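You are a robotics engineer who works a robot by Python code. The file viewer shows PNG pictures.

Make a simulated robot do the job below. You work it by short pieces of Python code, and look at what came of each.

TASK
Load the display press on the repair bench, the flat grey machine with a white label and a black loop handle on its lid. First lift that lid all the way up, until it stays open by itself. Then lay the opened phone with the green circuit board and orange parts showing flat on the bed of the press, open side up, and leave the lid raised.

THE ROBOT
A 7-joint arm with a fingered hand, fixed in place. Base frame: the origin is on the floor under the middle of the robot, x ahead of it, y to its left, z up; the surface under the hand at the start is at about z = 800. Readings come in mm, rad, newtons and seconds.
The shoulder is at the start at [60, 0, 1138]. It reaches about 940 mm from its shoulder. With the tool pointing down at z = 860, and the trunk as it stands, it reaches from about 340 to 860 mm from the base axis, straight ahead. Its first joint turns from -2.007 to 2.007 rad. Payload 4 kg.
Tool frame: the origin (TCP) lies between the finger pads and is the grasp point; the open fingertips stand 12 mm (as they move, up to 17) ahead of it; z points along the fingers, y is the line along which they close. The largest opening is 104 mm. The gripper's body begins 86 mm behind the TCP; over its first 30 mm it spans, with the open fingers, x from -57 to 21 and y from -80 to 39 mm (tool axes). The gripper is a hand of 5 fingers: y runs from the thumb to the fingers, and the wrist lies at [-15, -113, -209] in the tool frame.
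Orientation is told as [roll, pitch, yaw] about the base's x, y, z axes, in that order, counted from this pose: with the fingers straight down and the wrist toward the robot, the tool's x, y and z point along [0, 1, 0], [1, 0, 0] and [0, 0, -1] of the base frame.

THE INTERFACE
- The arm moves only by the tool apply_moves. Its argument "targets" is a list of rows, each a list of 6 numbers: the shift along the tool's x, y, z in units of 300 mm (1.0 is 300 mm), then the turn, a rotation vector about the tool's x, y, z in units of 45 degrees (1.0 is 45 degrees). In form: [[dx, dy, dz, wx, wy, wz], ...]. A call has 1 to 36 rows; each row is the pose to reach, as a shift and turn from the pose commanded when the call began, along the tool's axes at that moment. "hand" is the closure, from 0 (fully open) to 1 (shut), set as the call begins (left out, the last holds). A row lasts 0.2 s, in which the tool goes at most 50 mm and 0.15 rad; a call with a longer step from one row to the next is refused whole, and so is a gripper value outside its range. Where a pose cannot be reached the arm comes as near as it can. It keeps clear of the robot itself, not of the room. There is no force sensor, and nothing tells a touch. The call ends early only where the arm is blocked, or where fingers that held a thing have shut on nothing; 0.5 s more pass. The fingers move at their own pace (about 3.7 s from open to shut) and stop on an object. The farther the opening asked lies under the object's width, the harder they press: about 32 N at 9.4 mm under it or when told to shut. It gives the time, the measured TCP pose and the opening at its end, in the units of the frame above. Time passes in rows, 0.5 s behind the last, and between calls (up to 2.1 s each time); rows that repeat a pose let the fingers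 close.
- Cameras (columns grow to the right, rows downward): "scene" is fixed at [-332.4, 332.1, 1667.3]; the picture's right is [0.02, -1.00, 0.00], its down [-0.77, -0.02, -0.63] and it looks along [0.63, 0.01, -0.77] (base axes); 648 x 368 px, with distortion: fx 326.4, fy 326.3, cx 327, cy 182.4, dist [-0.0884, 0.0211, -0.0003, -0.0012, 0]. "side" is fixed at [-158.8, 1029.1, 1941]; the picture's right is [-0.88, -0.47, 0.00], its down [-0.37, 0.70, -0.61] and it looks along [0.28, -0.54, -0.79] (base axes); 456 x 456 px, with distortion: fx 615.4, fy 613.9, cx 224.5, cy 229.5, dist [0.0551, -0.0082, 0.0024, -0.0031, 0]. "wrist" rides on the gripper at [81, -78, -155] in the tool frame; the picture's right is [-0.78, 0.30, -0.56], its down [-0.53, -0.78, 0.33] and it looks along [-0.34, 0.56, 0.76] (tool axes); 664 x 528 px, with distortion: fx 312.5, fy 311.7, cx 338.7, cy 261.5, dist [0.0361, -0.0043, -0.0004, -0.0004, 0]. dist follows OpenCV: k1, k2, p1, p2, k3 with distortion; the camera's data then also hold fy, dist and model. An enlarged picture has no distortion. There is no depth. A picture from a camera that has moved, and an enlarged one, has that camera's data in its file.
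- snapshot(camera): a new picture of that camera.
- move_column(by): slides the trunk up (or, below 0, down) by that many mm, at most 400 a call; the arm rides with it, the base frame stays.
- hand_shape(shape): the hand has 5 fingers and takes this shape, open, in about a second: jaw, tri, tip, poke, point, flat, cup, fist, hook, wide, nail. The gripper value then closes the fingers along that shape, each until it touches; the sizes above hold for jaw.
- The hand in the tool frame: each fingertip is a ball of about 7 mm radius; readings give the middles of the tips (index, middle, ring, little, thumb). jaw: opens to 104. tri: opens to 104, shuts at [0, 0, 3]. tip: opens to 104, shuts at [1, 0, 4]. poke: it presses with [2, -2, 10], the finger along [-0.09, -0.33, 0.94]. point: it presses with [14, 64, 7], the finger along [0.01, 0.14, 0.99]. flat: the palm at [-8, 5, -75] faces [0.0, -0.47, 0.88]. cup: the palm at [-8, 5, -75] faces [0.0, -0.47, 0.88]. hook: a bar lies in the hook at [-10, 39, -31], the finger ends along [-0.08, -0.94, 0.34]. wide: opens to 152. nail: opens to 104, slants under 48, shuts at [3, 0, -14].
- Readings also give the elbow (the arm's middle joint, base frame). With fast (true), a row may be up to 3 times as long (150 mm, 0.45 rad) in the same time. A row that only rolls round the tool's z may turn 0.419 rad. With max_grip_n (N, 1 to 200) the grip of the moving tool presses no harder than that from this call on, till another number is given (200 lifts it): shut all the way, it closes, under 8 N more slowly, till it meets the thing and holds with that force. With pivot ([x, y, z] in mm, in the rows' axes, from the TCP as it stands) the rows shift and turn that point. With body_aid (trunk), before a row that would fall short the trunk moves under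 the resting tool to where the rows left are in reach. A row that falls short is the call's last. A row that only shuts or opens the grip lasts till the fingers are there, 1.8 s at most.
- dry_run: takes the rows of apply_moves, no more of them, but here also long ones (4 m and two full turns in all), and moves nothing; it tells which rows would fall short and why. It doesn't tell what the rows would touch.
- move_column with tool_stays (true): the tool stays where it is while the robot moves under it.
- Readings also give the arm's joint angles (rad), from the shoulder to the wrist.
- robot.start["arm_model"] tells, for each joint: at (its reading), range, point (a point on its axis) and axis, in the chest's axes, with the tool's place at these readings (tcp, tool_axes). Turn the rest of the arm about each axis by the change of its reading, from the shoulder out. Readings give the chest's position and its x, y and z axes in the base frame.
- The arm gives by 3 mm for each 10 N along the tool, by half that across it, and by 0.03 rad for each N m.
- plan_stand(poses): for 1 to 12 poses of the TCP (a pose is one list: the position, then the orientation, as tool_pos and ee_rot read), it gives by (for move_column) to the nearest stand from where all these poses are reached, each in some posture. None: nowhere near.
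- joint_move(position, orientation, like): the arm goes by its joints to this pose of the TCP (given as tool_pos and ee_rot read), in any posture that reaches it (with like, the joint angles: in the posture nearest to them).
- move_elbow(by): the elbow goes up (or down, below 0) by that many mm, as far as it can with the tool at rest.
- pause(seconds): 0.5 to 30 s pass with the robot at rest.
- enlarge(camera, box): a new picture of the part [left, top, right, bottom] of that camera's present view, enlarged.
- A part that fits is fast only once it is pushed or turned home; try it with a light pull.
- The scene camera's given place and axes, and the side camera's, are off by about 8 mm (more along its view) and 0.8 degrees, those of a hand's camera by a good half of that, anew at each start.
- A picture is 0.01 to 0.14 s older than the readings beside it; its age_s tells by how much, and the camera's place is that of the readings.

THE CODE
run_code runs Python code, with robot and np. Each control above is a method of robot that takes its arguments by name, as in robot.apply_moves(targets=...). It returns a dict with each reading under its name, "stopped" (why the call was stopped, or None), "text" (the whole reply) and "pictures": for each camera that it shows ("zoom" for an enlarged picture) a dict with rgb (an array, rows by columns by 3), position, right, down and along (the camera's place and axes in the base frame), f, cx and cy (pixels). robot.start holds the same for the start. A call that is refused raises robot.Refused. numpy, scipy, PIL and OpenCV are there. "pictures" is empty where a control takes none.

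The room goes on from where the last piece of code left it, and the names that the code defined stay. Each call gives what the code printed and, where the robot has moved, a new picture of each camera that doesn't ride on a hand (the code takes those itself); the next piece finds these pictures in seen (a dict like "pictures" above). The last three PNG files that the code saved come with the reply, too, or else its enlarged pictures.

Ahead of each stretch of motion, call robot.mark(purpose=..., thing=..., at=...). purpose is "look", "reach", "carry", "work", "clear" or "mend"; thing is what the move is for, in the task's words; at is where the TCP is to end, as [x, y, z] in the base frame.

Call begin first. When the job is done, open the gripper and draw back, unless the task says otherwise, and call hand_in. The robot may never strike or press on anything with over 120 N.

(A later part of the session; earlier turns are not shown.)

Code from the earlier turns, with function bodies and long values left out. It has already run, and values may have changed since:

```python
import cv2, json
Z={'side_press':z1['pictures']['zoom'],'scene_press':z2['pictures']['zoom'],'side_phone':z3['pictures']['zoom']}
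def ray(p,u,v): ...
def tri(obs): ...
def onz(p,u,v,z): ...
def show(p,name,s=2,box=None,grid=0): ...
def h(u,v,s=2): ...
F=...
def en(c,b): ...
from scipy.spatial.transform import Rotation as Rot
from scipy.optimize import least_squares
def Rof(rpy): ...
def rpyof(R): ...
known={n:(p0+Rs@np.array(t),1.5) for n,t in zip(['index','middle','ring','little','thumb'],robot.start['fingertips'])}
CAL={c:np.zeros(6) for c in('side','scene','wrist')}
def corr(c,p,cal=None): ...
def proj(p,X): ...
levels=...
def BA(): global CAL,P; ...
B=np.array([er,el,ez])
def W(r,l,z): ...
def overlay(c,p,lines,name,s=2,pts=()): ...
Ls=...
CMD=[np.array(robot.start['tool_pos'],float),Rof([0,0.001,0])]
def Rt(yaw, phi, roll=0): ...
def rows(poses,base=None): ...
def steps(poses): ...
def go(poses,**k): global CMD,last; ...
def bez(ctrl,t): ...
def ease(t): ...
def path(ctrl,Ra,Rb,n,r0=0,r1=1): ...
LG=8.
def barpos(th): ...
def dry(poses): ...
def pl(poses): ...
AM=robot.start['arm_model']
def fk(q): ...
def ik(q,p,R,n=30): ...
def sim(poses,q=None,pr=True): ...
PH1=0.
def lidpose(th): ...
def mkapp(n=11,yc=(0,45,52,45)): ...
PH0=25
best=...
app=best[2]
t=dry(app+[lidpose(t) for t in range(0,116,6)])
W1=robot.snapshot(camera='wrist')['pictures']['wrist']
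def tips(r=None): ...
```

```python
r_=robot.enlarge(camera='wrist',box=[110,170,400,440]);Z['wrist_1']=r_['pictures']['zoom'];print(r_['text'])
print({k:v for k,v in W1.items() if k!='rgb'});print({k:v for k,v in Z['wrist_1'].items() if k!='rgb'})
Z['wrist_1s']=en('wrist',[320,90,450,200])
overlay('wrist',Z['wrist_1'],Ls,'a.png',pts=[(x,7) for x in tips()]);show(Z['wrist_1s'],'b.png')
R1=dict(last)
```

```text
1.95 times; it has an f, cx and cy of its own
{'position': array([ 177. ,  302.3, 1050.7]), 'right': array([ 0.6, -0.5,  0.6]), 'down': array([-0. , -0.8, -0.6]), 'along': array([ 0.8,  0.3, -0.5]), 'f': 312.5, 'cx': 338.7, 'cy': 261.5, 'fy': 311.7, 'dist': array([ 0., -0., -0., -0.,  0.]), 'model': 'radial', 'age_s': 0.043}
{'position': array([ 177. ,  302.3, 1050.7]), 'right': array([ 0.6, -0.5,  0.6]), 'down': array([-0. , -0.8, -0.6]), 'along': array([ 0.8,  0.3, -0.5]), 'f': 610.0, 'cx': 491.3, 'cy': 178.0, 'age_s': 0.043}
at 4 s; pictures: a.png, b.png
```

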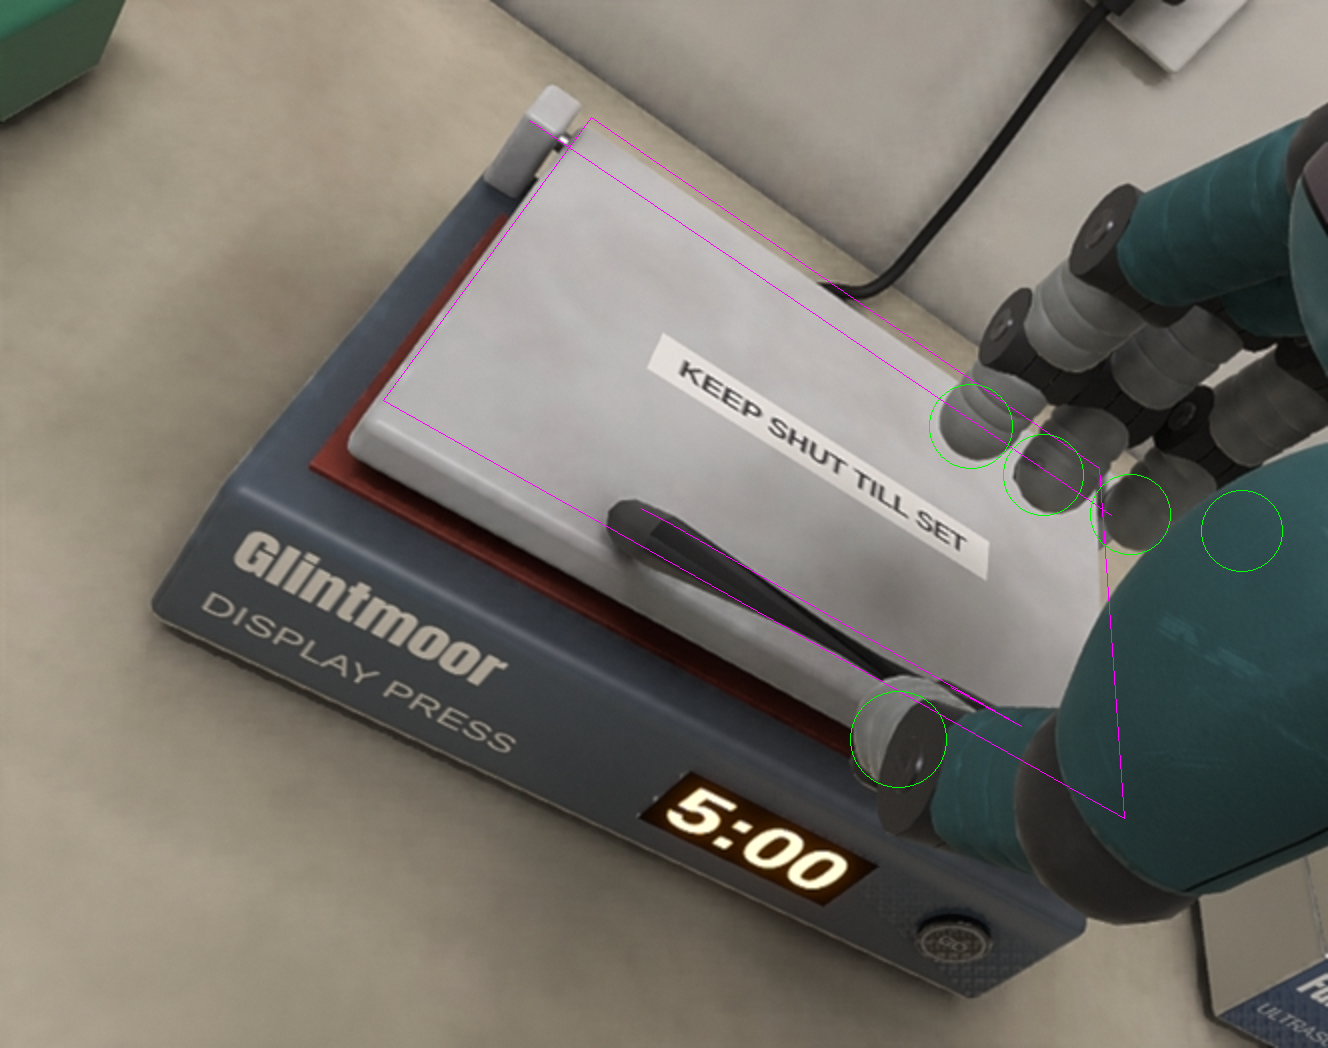

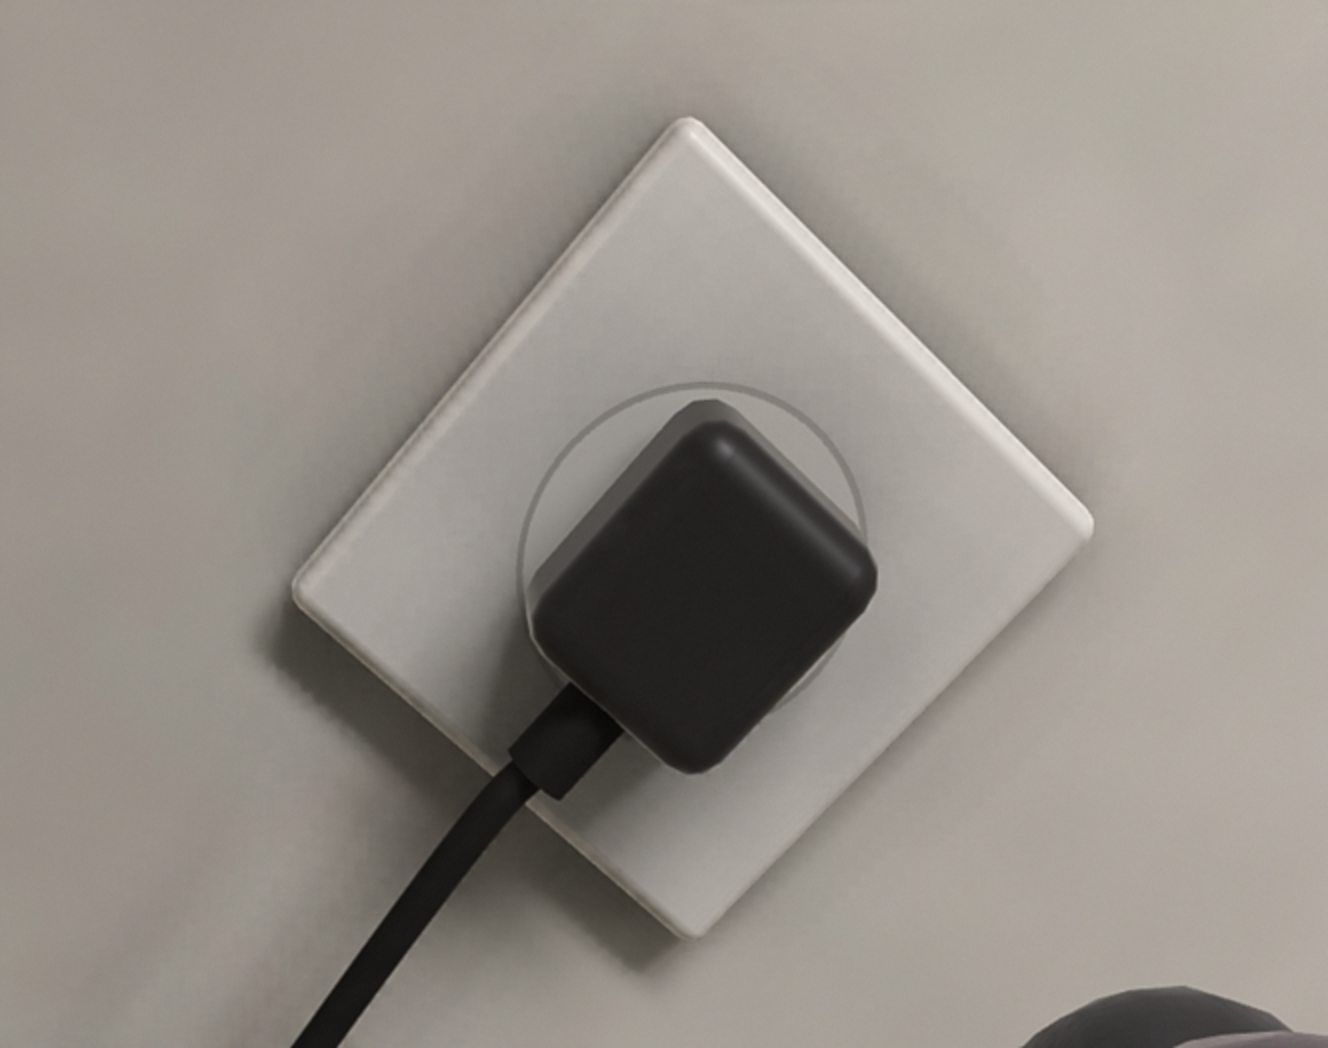

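```python
w1,w1s=Z['wrist_1'],Z['wrist_1s']
for n,uv in {'lab_BL':(663,333),'lab_FL':(646,367),'lab_BR':(990,542),'lab_FR':(987,579),'bed_FL':(309,464),'h_L':(634,530),'base_FL_top':(228,486),'base_FL_bot':(152,612)}.items(): F[n].append(('wrist',w1,*h(*uv)))
for n,uv in {'so_TL':(690,126),'so_TR':(1091,527),'so_BR':(694,940),'so_BL':(297,595)}.items(): F[n].append(('wrist',w1s,*h(*uv)))
T1=tips(R1)
F['index1']=[('wrist',w1,*h(976,424)),('side',Z['side_1'],*h(484,359)),('scene',Z['scene_1'],*h(631,320))]
F['middle1']=[('wrist',w1,*h(1050,476)),('scene',Z['scene_1'],*h(670,298))]
F['ring1']=[('wrist',w1,*h(1136,516))]
for n,t in zip(('index1','middle1','ring1'),T1): known[n]=(t,1.2)
WP={}
def wkey(p): return tuple(np.round(p['position'],0))
_corr=corr
def corr(c,p,cal=None,wp_=None):
    o=_corr(c,p,cal);wp_=WP if wp_ is None else wp_
    if c=='wrist' and wkey(p) in wp_:
        q=wp_[wkey(p)];Q=Rot.from_rotvec(q[3:]).as_matrix()
        o['position']=o['position']+q[:3]
        for k in('right','down','along'): o[k]=Q@o[k]
    return o
def BA():
    global CAL,P,WP
    names=list(F);keys=sorted({wkey(o[1]) for n in F for o in F[n] if o[0]=='wrist'});nk=18+6*len(keys)
    X0=np.array([known[n][0] if n in known else tri([(corr(o[0],o[1]),o[2],o[3]) for o in F[n]])[0] for n in names])
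    def unpack(x): return {c:x[6*i:6*i+6] for i,c in enumerate(('side','scene','wrist'))},{k:x[18+6*i:24+6*i] for i,k in enumerate(keys)},dict(zip(names,x[nk:].reshape(-1,3)))
    G={}
    for i,n in enumerate(names):
        for c,p,u,v in F[n]: G.setdefault(id(p),(c,p,[]))[2].append((i,u,v,0.4 if n.startswith(('lab','u_','b1','b2','ph','sc','x_')) else 1.2))
    G=[(c,p,np.array(a)) for c,p,a in G.values()]
    def res(x):
        cal,wp_,X=unpack(x);r=[];XA=x[nk:].reshape(-1,3)
        for c,p,a in G:
            q=corr(c,p,cal,wp_);Y=XA[a[:,0].astype(int)];d=np.linalg.norm(Y-q['position'],axis=1)
            r+=list(((proj(q,Y)-a[:,1:3])*(d/q['f']/a[:,3])[:,None]).ravel())
        for n in known: r+=list((X[n]-known[n][0])/known[n][1])
        for c,k in(('side',1),('scene',1),('wrist',.55)):
            r+=list(cal[c][:3]/np.array([5,5,8])/k)+list(cal[c][3:]/np.radians(.5)/k)
        for k in keys: r+=list(wp_[k][:3]/.7)+list(wp_[k][3:]/.0025)
        for L in levels:
            zs=np.array([X[n][2] for n in L]);r+=list((zs-zs.mean())/.4)
        return np.array(r)
    s=least_squares(res,np.r_[np.concatenate([CAL[c] for c in('side','scene','wrist')]),np.zeros(nk-18),X0.ravel()],x_scale='jac',loss='soft_l1',f_scale=2,max_nfev=30)
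    CAL,WP,P=unpack(s.x)
    print('rms',np.sqrt(np.mean(s.fun**2)),'max',abs(s.fun).max())
    for c,v in {**CAL,**WP}.items(): print(c,v[:3],np.degrees(v[3:]).round(2).tolist())
BA()
for n in P: print(n,B@P[n], B@(P[n]-known[n][0]) if n in known else '')
```

```text
rms 0.48451949001236677 max 2.893089693451108
side [-0.7 -3.4  3.6] [0.07, 0.1, -0.01]
scene [  0.9   0.7 -16.8] [-0.98, -0.41, 0.03]
wrist [1.3 1.4 1.9] [-0.06, 0.2, -0.23]
(np.float64(177.0), np.float64(302.0), np.float64(1051.0)) [ 0.6  0.2 -0.2] [-0.0, 0.03, -0.01]
(np.float64(386.0), np.float64(314.0), np.float64(1310.0)) [-0.5  0.1  0.4] [-0.09, -0.02, 0.03]
lab_BR [576.9 -50.2 875.1] 
lab_FR [563.2 -49.9 875. ] 
lab_BL [576.7  49.8 875.3] 
lab_FL [563.   50.2 875.1] 
h_R [495.  -40.5 897.7] 
h_L [494.1  42.4 899.8] 
hf_R [520.4 -40.2 874.2] 
hf_L [520.1  39.6 873.8] 
lid_FL [510.9  90.1 873.2] 
lid_FR [511.2 -90.7 873.1] 
lid_BR [636.  -91.6 873.3] 
pin_L [629.6 103.3 867.9] 
bed_FL [512.3  94.7 853.5] 
bed_BL [611.4  94.6 853.6] 
base_FL_top [500.9 103.1 852.9] 
base_FL_bot [501.6 103.3 809.4] 
base_FR_top [ 501.9 -103.7  850.8] 
ph_TL [406.  300.  808.8] 
ph_TR [350.2 286.9 808.7] 
ph_BL [378.8 432.  808.9] 
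ph_BR [321.5 419.9 808.8] 
ph_m1 [393.  366.  808.7] 
ph_m2 [335.4 354.3 808.7] 
u_BL [ 633.1 -194.6  913.6] 
u_FL [ 530.4 -194.7  913.8] 
u_FR [ 530.3 -344.8  914. ] 
u_BR [ 632.8 -346.3  913.5] 
b1_a [ 425.4 -215.8  803.6] 
b1_b [ 417.4 -171.8  803.1] 
b1_c [ 356.4 -183.5  802.9] 
b1_d [ 364.7 -227.3  803.3] 
b2_a [ 405.3 -298.4  803.4] 
b2_b [ 416.9 -255.6  803.3] 
b2_c [ 357.  -239.3  803. ] 
b2_d [ 345.5 -282.3  803.4] 
sc_T [ 441.5 -577.2  824.2] 
sc_1 [ 416.7 -590.   821.7] 
sc_2 [ 356.2 -569.   819.1] 
index [ 537.6 -200.4 1152.4] [ 0.4 -0.1 -0.5]
middle [ 526.1 -212.3 1151.9] [-0.4 -0.2  0.1]
ring [ 514.7 -225.7 1154.6] [ 0.5 -0.1 -0.3]
little [ 501.8 -234.3 1174.1] [-0.7 -0.1 -0.5]
thumb [ 450.  -121.4 1153.1] [-0.5  0.3 -0.9]
so_TR [ 793.3  -71.3 1032.3] 
so_BR [792.1 -71.1 950.9] 
so_TL [ 793.    10.5 1032.2] 
so_BL [791.1  11.1 951.6] 
plug_TL [ 769.5  -15.9 1008.9] 
plug_c [774.  -29.5 955. ] 
index1 [500.9  12.7 949.5] [0.3 0.2 0.3]
middle1 [501.2  -4.3 948.8] [-0.5 -0.2  0.1]
ring1 [499.6 -20.5 953.4] [-0.  -0.2  0.2]
at 4 s; pictures: none, as the robot has not moved
```

```python
HING=np.array([629.6,868.0]);BAR=np.array([494.8,898.2])
def lidpose(th):
    r,z=barpos(th);R=Rt(45,PH0+(PH1-PH0)*th/105);return (W(r,LG+1,z)+1.0*R[:,2],R)
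pg,Rg=lidpose(0)
robot.mark(purpose='reach',thing='black loop handle of the press lid',at=pg.tolist())
go(path([CMD[0],pg],CMD[1],Rg,4))
go([(pg,Rg)],hand=1.0,max_grip_n=18)
def lidlines(th):
    def T(r,l,z):
        d=np.array([r,z])-HING;c,s=np.cos(np.radians(th)),np.sin(np.radians(th))
        return W(HING[0]+c*d[0]+s*d[1],l,HING[1]-s*d[0]+c*d[1])
    return [[T(520.3,-40,874),T(BAR[0],-40,BAR[1]),T(BAR[0],40,BAR[1]),T(520.3,40,874)],[T(510.5,-91,874),T(510.5,91,874),T(636,91,874),T(636,-91,874),T(510.5,-91,874)],[W(512.3,94.6,853.5),W(611.4,94.6,853.5),W(611.4,-94.6,853.5),W(512.3,-94.6,853.5),W(512.3,94.6,853.5)]]
overlay('wrist',en('wrist',[200,190,460,420]),lidlines(0),'a.png',pts=[(x,7) for x in tips()])
overlay('side',en('side',[85,170,215,300]),lidlines(0),'b.png')
```

```text
time_s: 5.3
tool_pos: [344.0, 355.2, 896.4]
ee_rot: [0.002, -0.436, 0.787]
gripper_width: 38.3
shape: jaw
fingertips: [[5.8, 26.1, 3.8], [-10.8, 26.7, 4.7], [-27.0, 26.7, -0.1], [-42.1, 28.8, -12.0], [-0.5, -26.3, 3.4]]
joint angles: [-0.763, 0.78, 0.159, 2.323, 0.15, -1.054, -0.131]
elbow: [239.3, 171.4, 1386.6]
joints allow a turn about the tool's z of: [5.76, -4.014]
trunk travel left (down, up): [-718.0, 272.0]
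chest position: [0.7, 2.9, 1136.9]
chest axes: [[1.0, 0.0, -0.001], [0.0, 1.0, -0.0018], [0.001, 0.0018, 1.0]]
stopped None
pos err [ 0.2 -1.3 -0.9] rot err deg [0.06, 0.09, 0.14]
time_s: 7.6
tool_pos: [344.1, 354.8, 894.2]
ee_rot: [0.001, -0.436, 0.789]
gripper_width: 2.6
shape: jaw
fingertips: [[4.7, 8.4, 4.0], [-11.2, 7.9, 5.1], [-27.0, 9.9, 0.4], [-42.1, 4.0, -11.4], [0.7, -9.2, 2.6]]
joint angles: [-0.763, 0.784, 0.157, 2.321, 0.147, -1.054, -0.133]
elbow: [239.6, 173.2, 1384.4]
joints allow a turn about the tool's z of: [5.76, -4.014]
trunk travel left (down, up): [-718.0, 272.0]
chest position: [1.0, 3.4, 1136.8]
chest axes: [[1.0, 0.0, -0.0013], [0.0, 1.0, -0.0021], [0.0013, 0.0021, 1.0]]
stopped None
pos err [ 0.3 -1.7 -3.1] rot err deg [0.02, 0.05, 0.23]
at 8 s; pictures: scene, side, a.png, b.png
```

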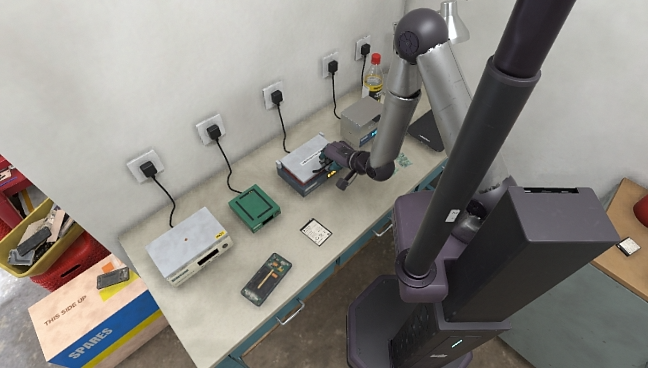

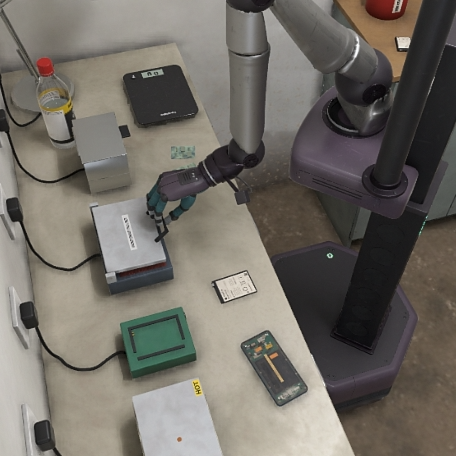

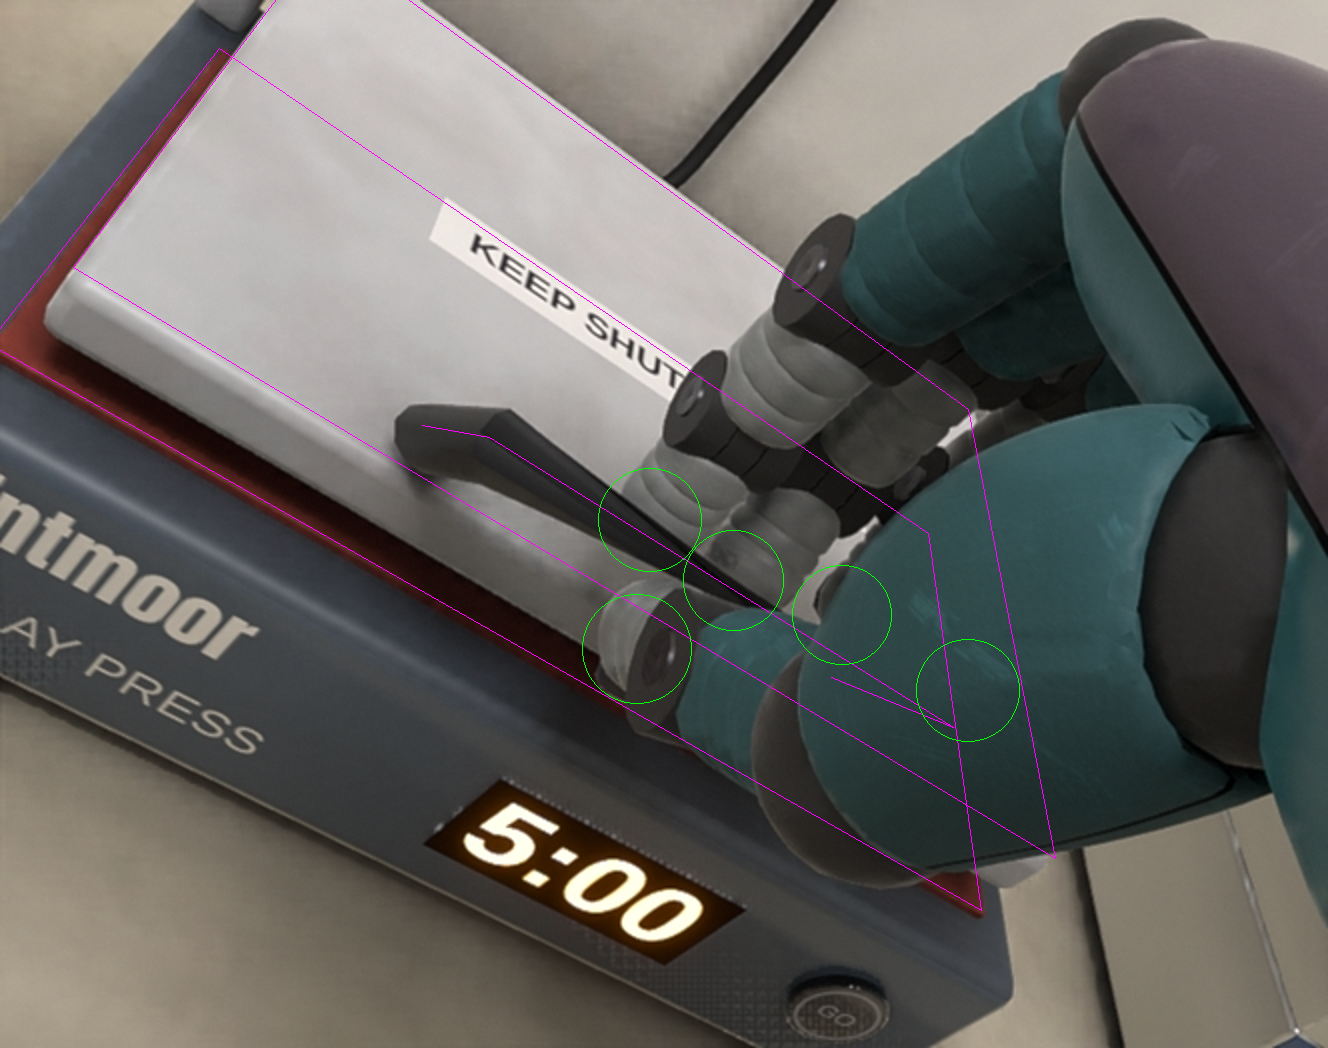

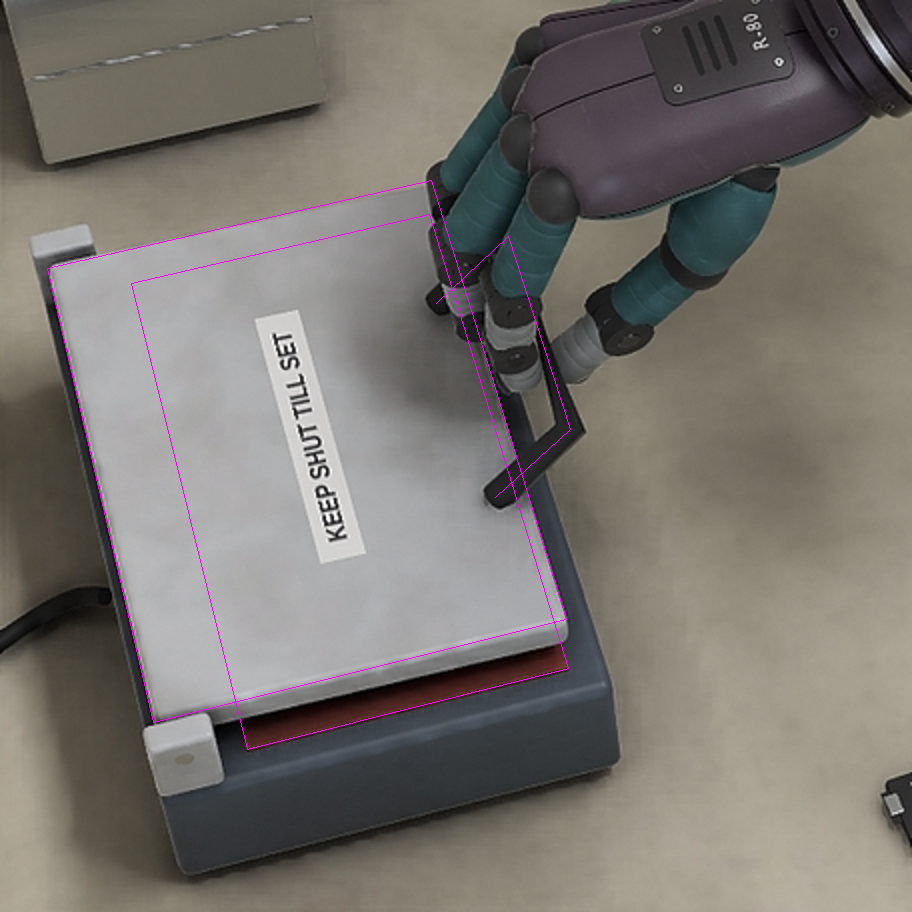

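```python
DZ=2.5
def lidpose(th):
    r,z=barpos(th);R=Rt(45,PH0+(PH1-PH0)*th/105);return (W(r,LG+1,z)+DZ*R[:,2],R)
arc=[lidpose(60*ease(i/13)) for i in range(1,14)]
print(dry(arc+[lidpose(t) for t in range(65,116,5)]))
robot.mark(purpose='work',thing='lid of the display press',at=lidpose(105)[0].tolist())
go(arc)
def look(th):
    global Lw,Lsd,Lc
    Lw=en('wrist',[150,150,510,480]);Lsd=en('side',[60,155,200,295]);Lc=en('scene',[245,105,385,200])
    overlay('wrist',Lw,lidlines(th),'a.png',pts=[(x,7) for x in tips()])
    overlay('side',Lsd,lidlines(th),'b.png');overlay('scene',Lc,lidlines(th),'c.png')
look(60)
```

```text
every row is in reach
time_s: 10.8
tool_pos: [410.3, 422.7, 996.3]
ee_rot: [-0.003, -0.185, 0.791]
gripper_width: 1.4
shape: jaw
fingertips: [[6.9, 6.6, 3.3], [-12.3, 6.6, 4.2], [-27.4, 9.1, 0.1], [-43.0, 5.2, -11.8], [0.7, -9.2, 2.6]]
joint angles: [-0.894, 0.489, -0.024, 1.939, 0.429, -0.129, -0.363]
elbow: [165.6, 129.3, 1447.1]
joints allow a turn about the tool's z of: [0.349, -3.665]
trunk travel left (down, up): [-718.0, 272.0]
chest position: [2.3, 1.4, 1137.5]
chest axes: [[1.0, -0.0001, -0.0015], [0.0001, 1.0, -0.0023], [0.0015, 0.0023, 1.0]]
stopped None
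pos err [ 0.3 -0.  -1.1] rot err deg [-0.2, -0.04, 0.29]
at 11 s; pictures: scene, side, a.png, b.png, c.png
```

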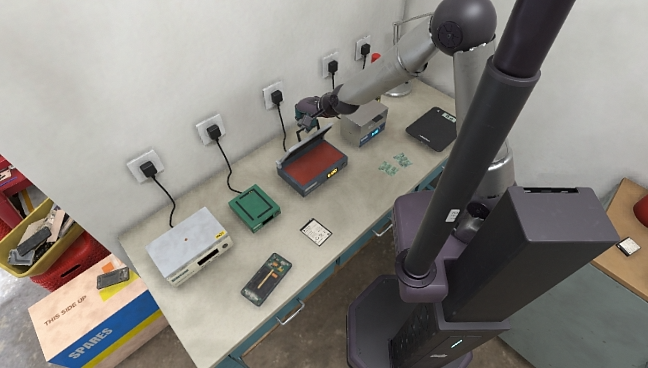

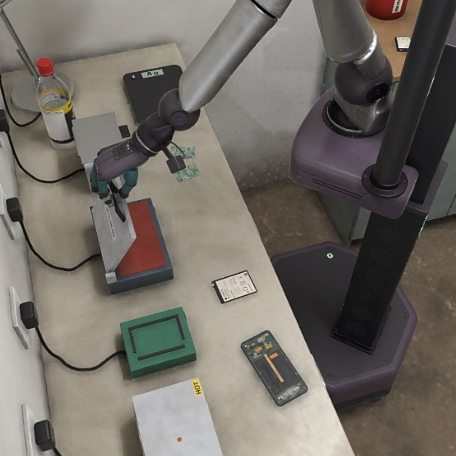

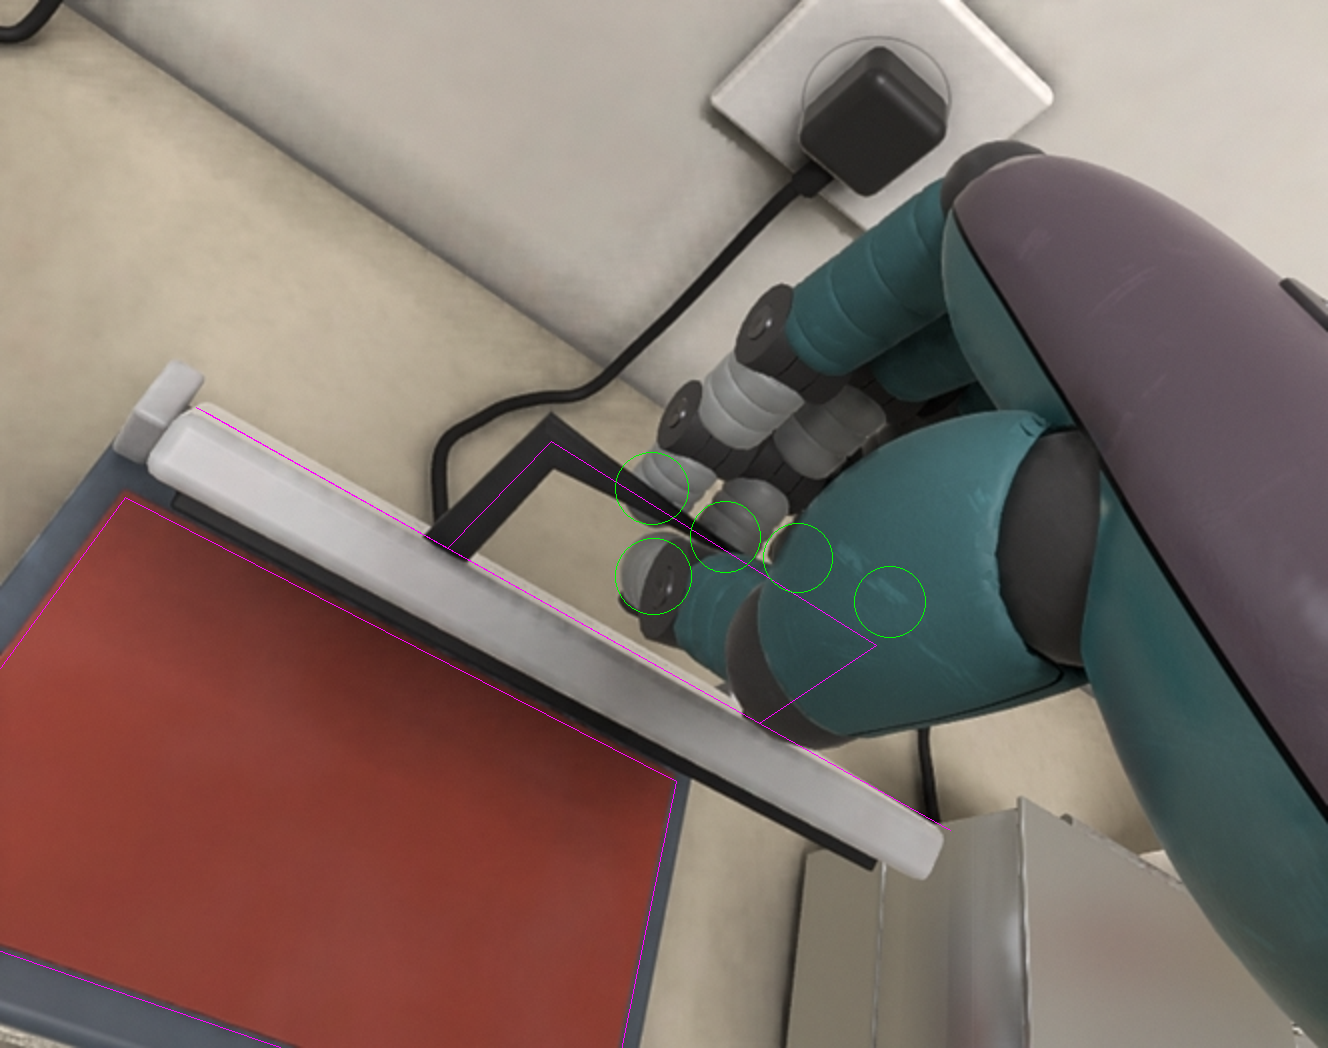

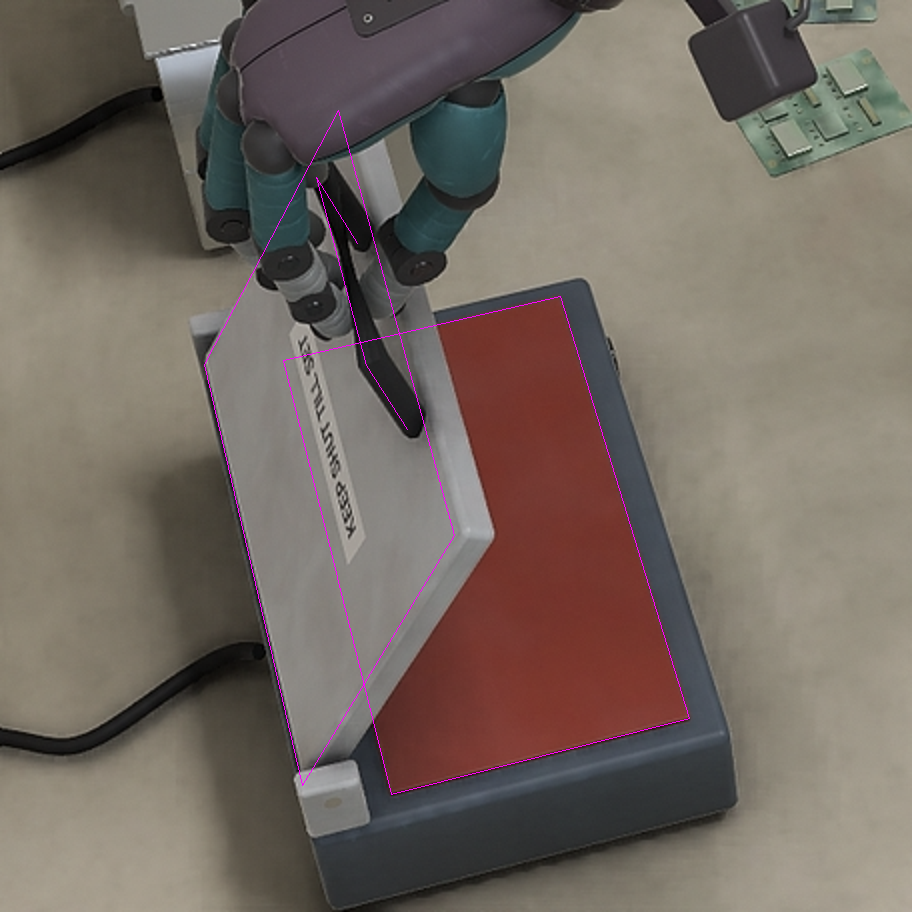

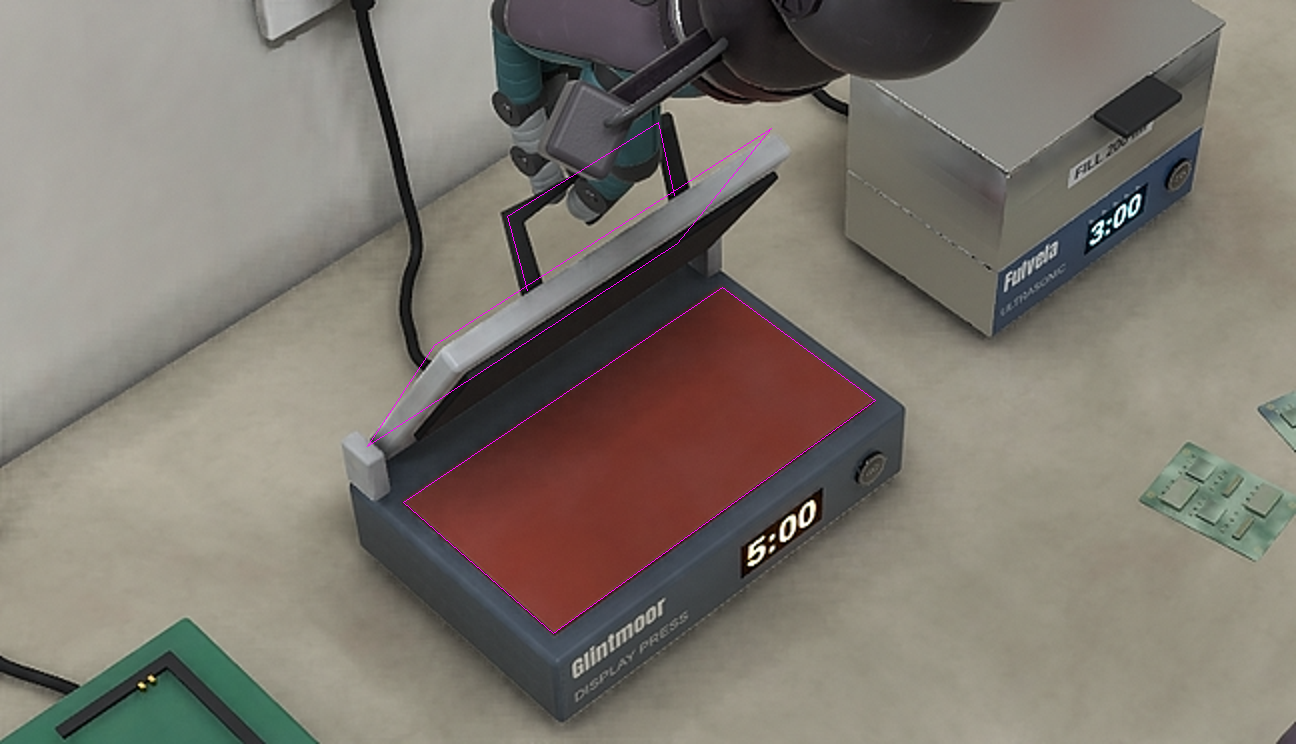

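```python
DZ=3.0
arc=[lidpose(60+37*ease(i/8)) for i in range(1,9)]
go(arc)
look(97)
```

```text
time_s: 13.0
tool_pos: [471.9, 482.6, 995.2]
ee_rot: [-0.002, -0.028, 0.791]
gripper_width: 1.4
shape: jaw
fingertips: [[5.3, 4.9, 3.1], [-11.1, 3.9, 4.1], [-27.2, 9.1, 0.3], [-42.6, 5.3, -12.7], [0.4, -8.3, 1.4]]
joint angles: [-1.061, 0.721, -0.307, 1.491, 0.461, 0.298, -0.288]
elbow: [172.6, 202.9, 1403.2]
joints allow a turn about the tool's z of: [2.094, -2.094]
trunk travel left (down, up): [-718.0, 272.0]
chest position: [2.1, 1.5, 1137.5]
chest axes: [[1.0, 0.0, -0.0014], [0.0, 1.0, -0.0024], [0.0014, 0.0024, 1.0]]
stopped None
pos err [ 0.2 -1.8  0.1] rot err deg [-0.29, 0.13, 0.32]
at 13 s; pictures: scene, side, a.png, b.png, c.png
```

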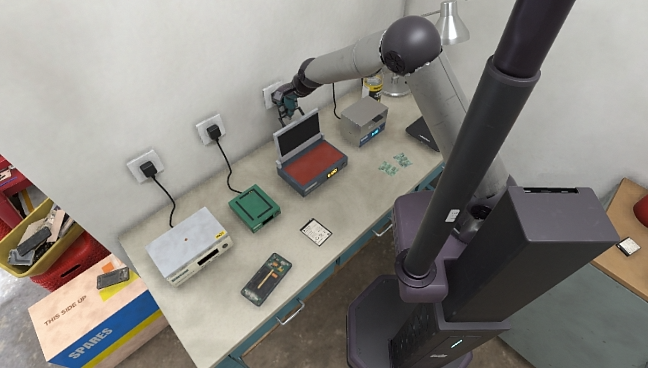

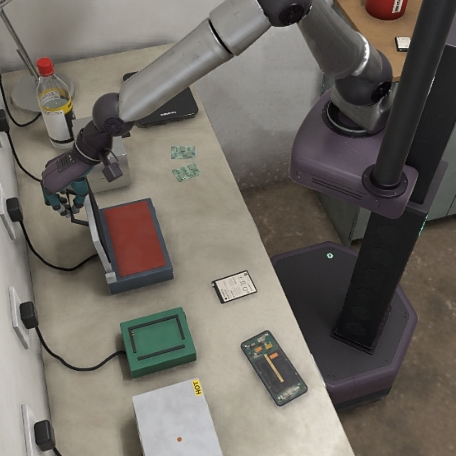

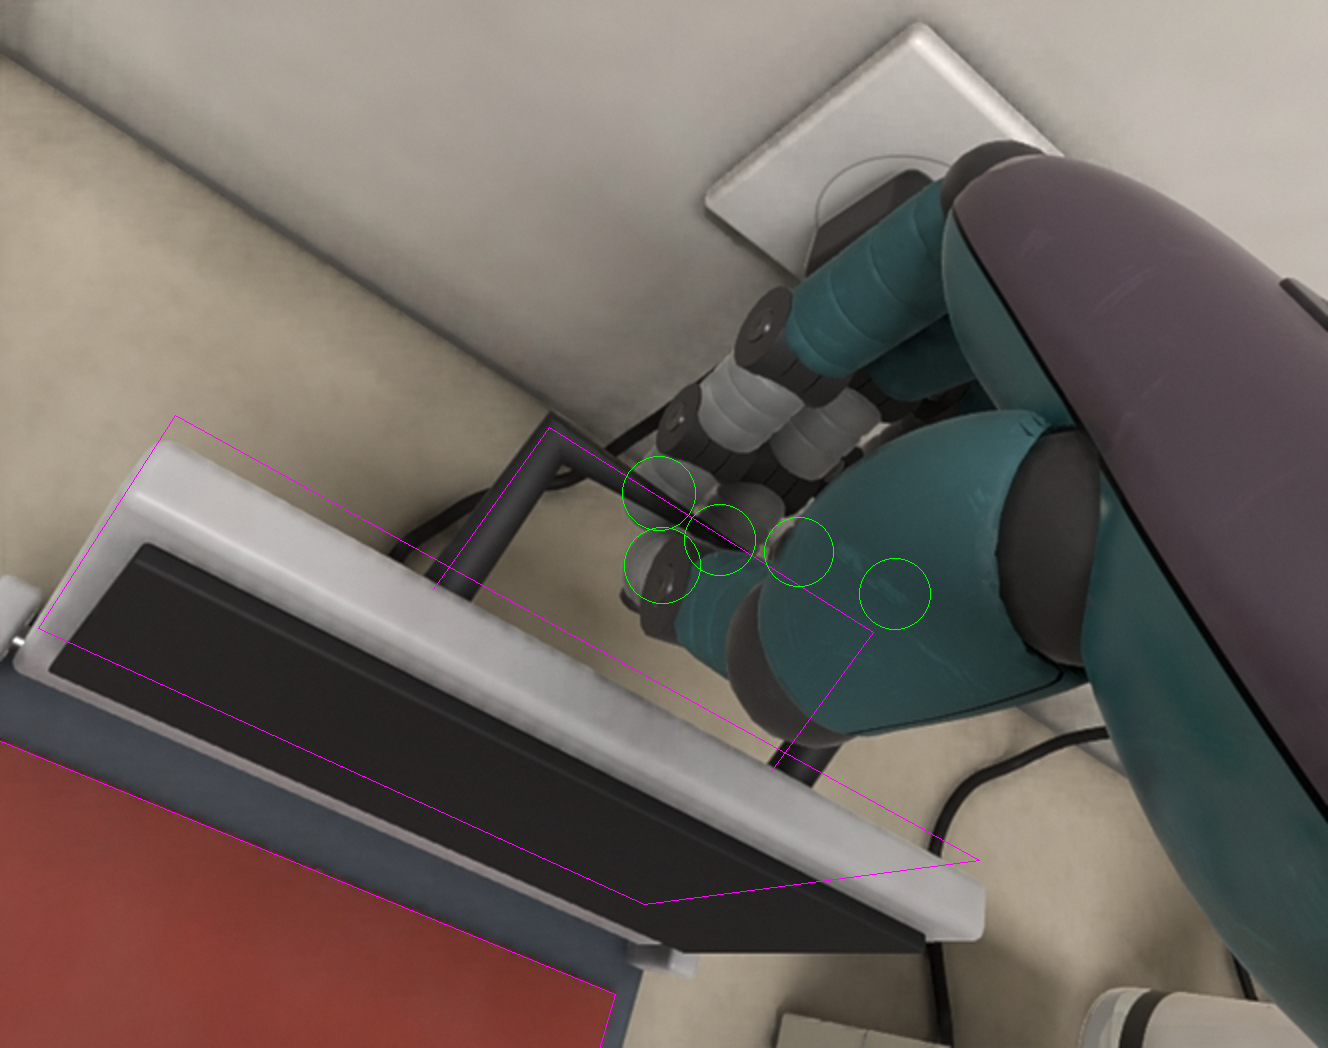

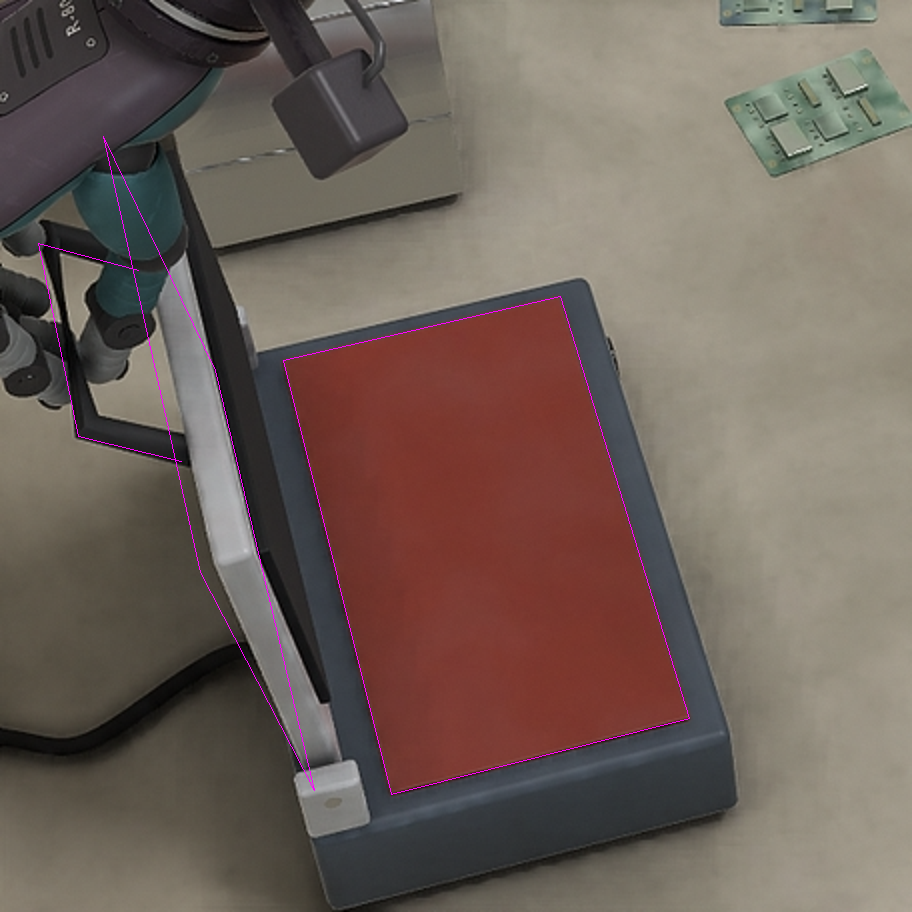

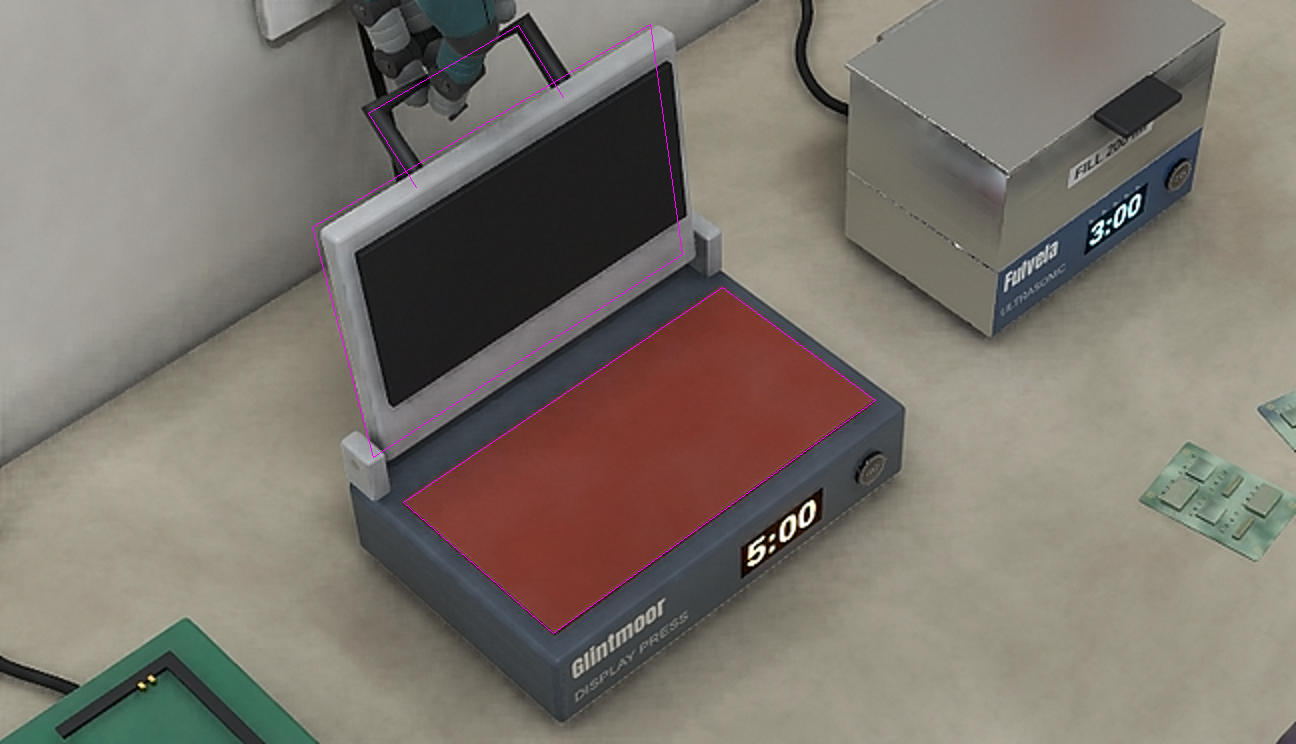

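```python
def padcorners(p):
    g=p['rgb'].astype(float).mean(2);m=(g<55).astype(np.uint8)
    m=cv2.morphologyEx(m,cv2.MORPH_OPEN,np.ones((3,3),np.uint8))
    n,lab=cv2.connectedComponents(m);k=lab[115,262]
    ys,xs=np.nonzero(lab==k);return xs.mean(),ys.mean(),len(xs)
print('pad',padcorners(Lc))
X=tri([(corr('side',Lsd),*h(264,553)),(corr('scene',Lc),*h(359,253))]);print(B@X[0],X[1])
Lc97,Lsd97,Lw97=Lc,Lsd,Lw
go([lidpose(t) for t in (99,101,102.5)])
look(102.5);print('pad',padcorners(Lc))
```

```text
pad (np.float64(261.41551892827573), np.float64(116.75111010762399), 13287)
[631.2  83.6 979. ] [0.7, 0.7]
time_s: 13.9
tool_pos: [478.3, 489.9, 989.2]
ee_rot: [-0.003, -0.01, 0.79]
gripper_width: 1.4
shape: jaw
fingertips: [[5.3, 4.9, 3.1], [-10.8, 3.5, 2.9], [-27.2, 9.1, 0.3], [-42.6, 5.3, -12.7], [0.4, -8.3, 1.4]]
joint angles: [-1.061, 0.763, -0.319, 1.428, 0.456, 0.342, -0.269]
elbow: [180.4, 213.3, 1391.3]
joints allow a turn about the tool's z of: [1.92, -1.92]
trunk travel left (down, up): [-718.0, 272.0]
chest position: [2.2, 1.5, 1137.5]
chest axes: [[1.0, -0.0001, -0.0015], [0.0, 1.0, -0.0024], [0.0015, 0.0024, 1.0]]
stopped None
pos err [-2.  -3.2 -0.9] rot err deg [-0.14, -0.11, 0.26]
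pad (np.float64(256.630942393736), np.float64(113.2878215883669), 14304)
at 14 s; pictures: scene, side, a.png, b.png, c.png
```

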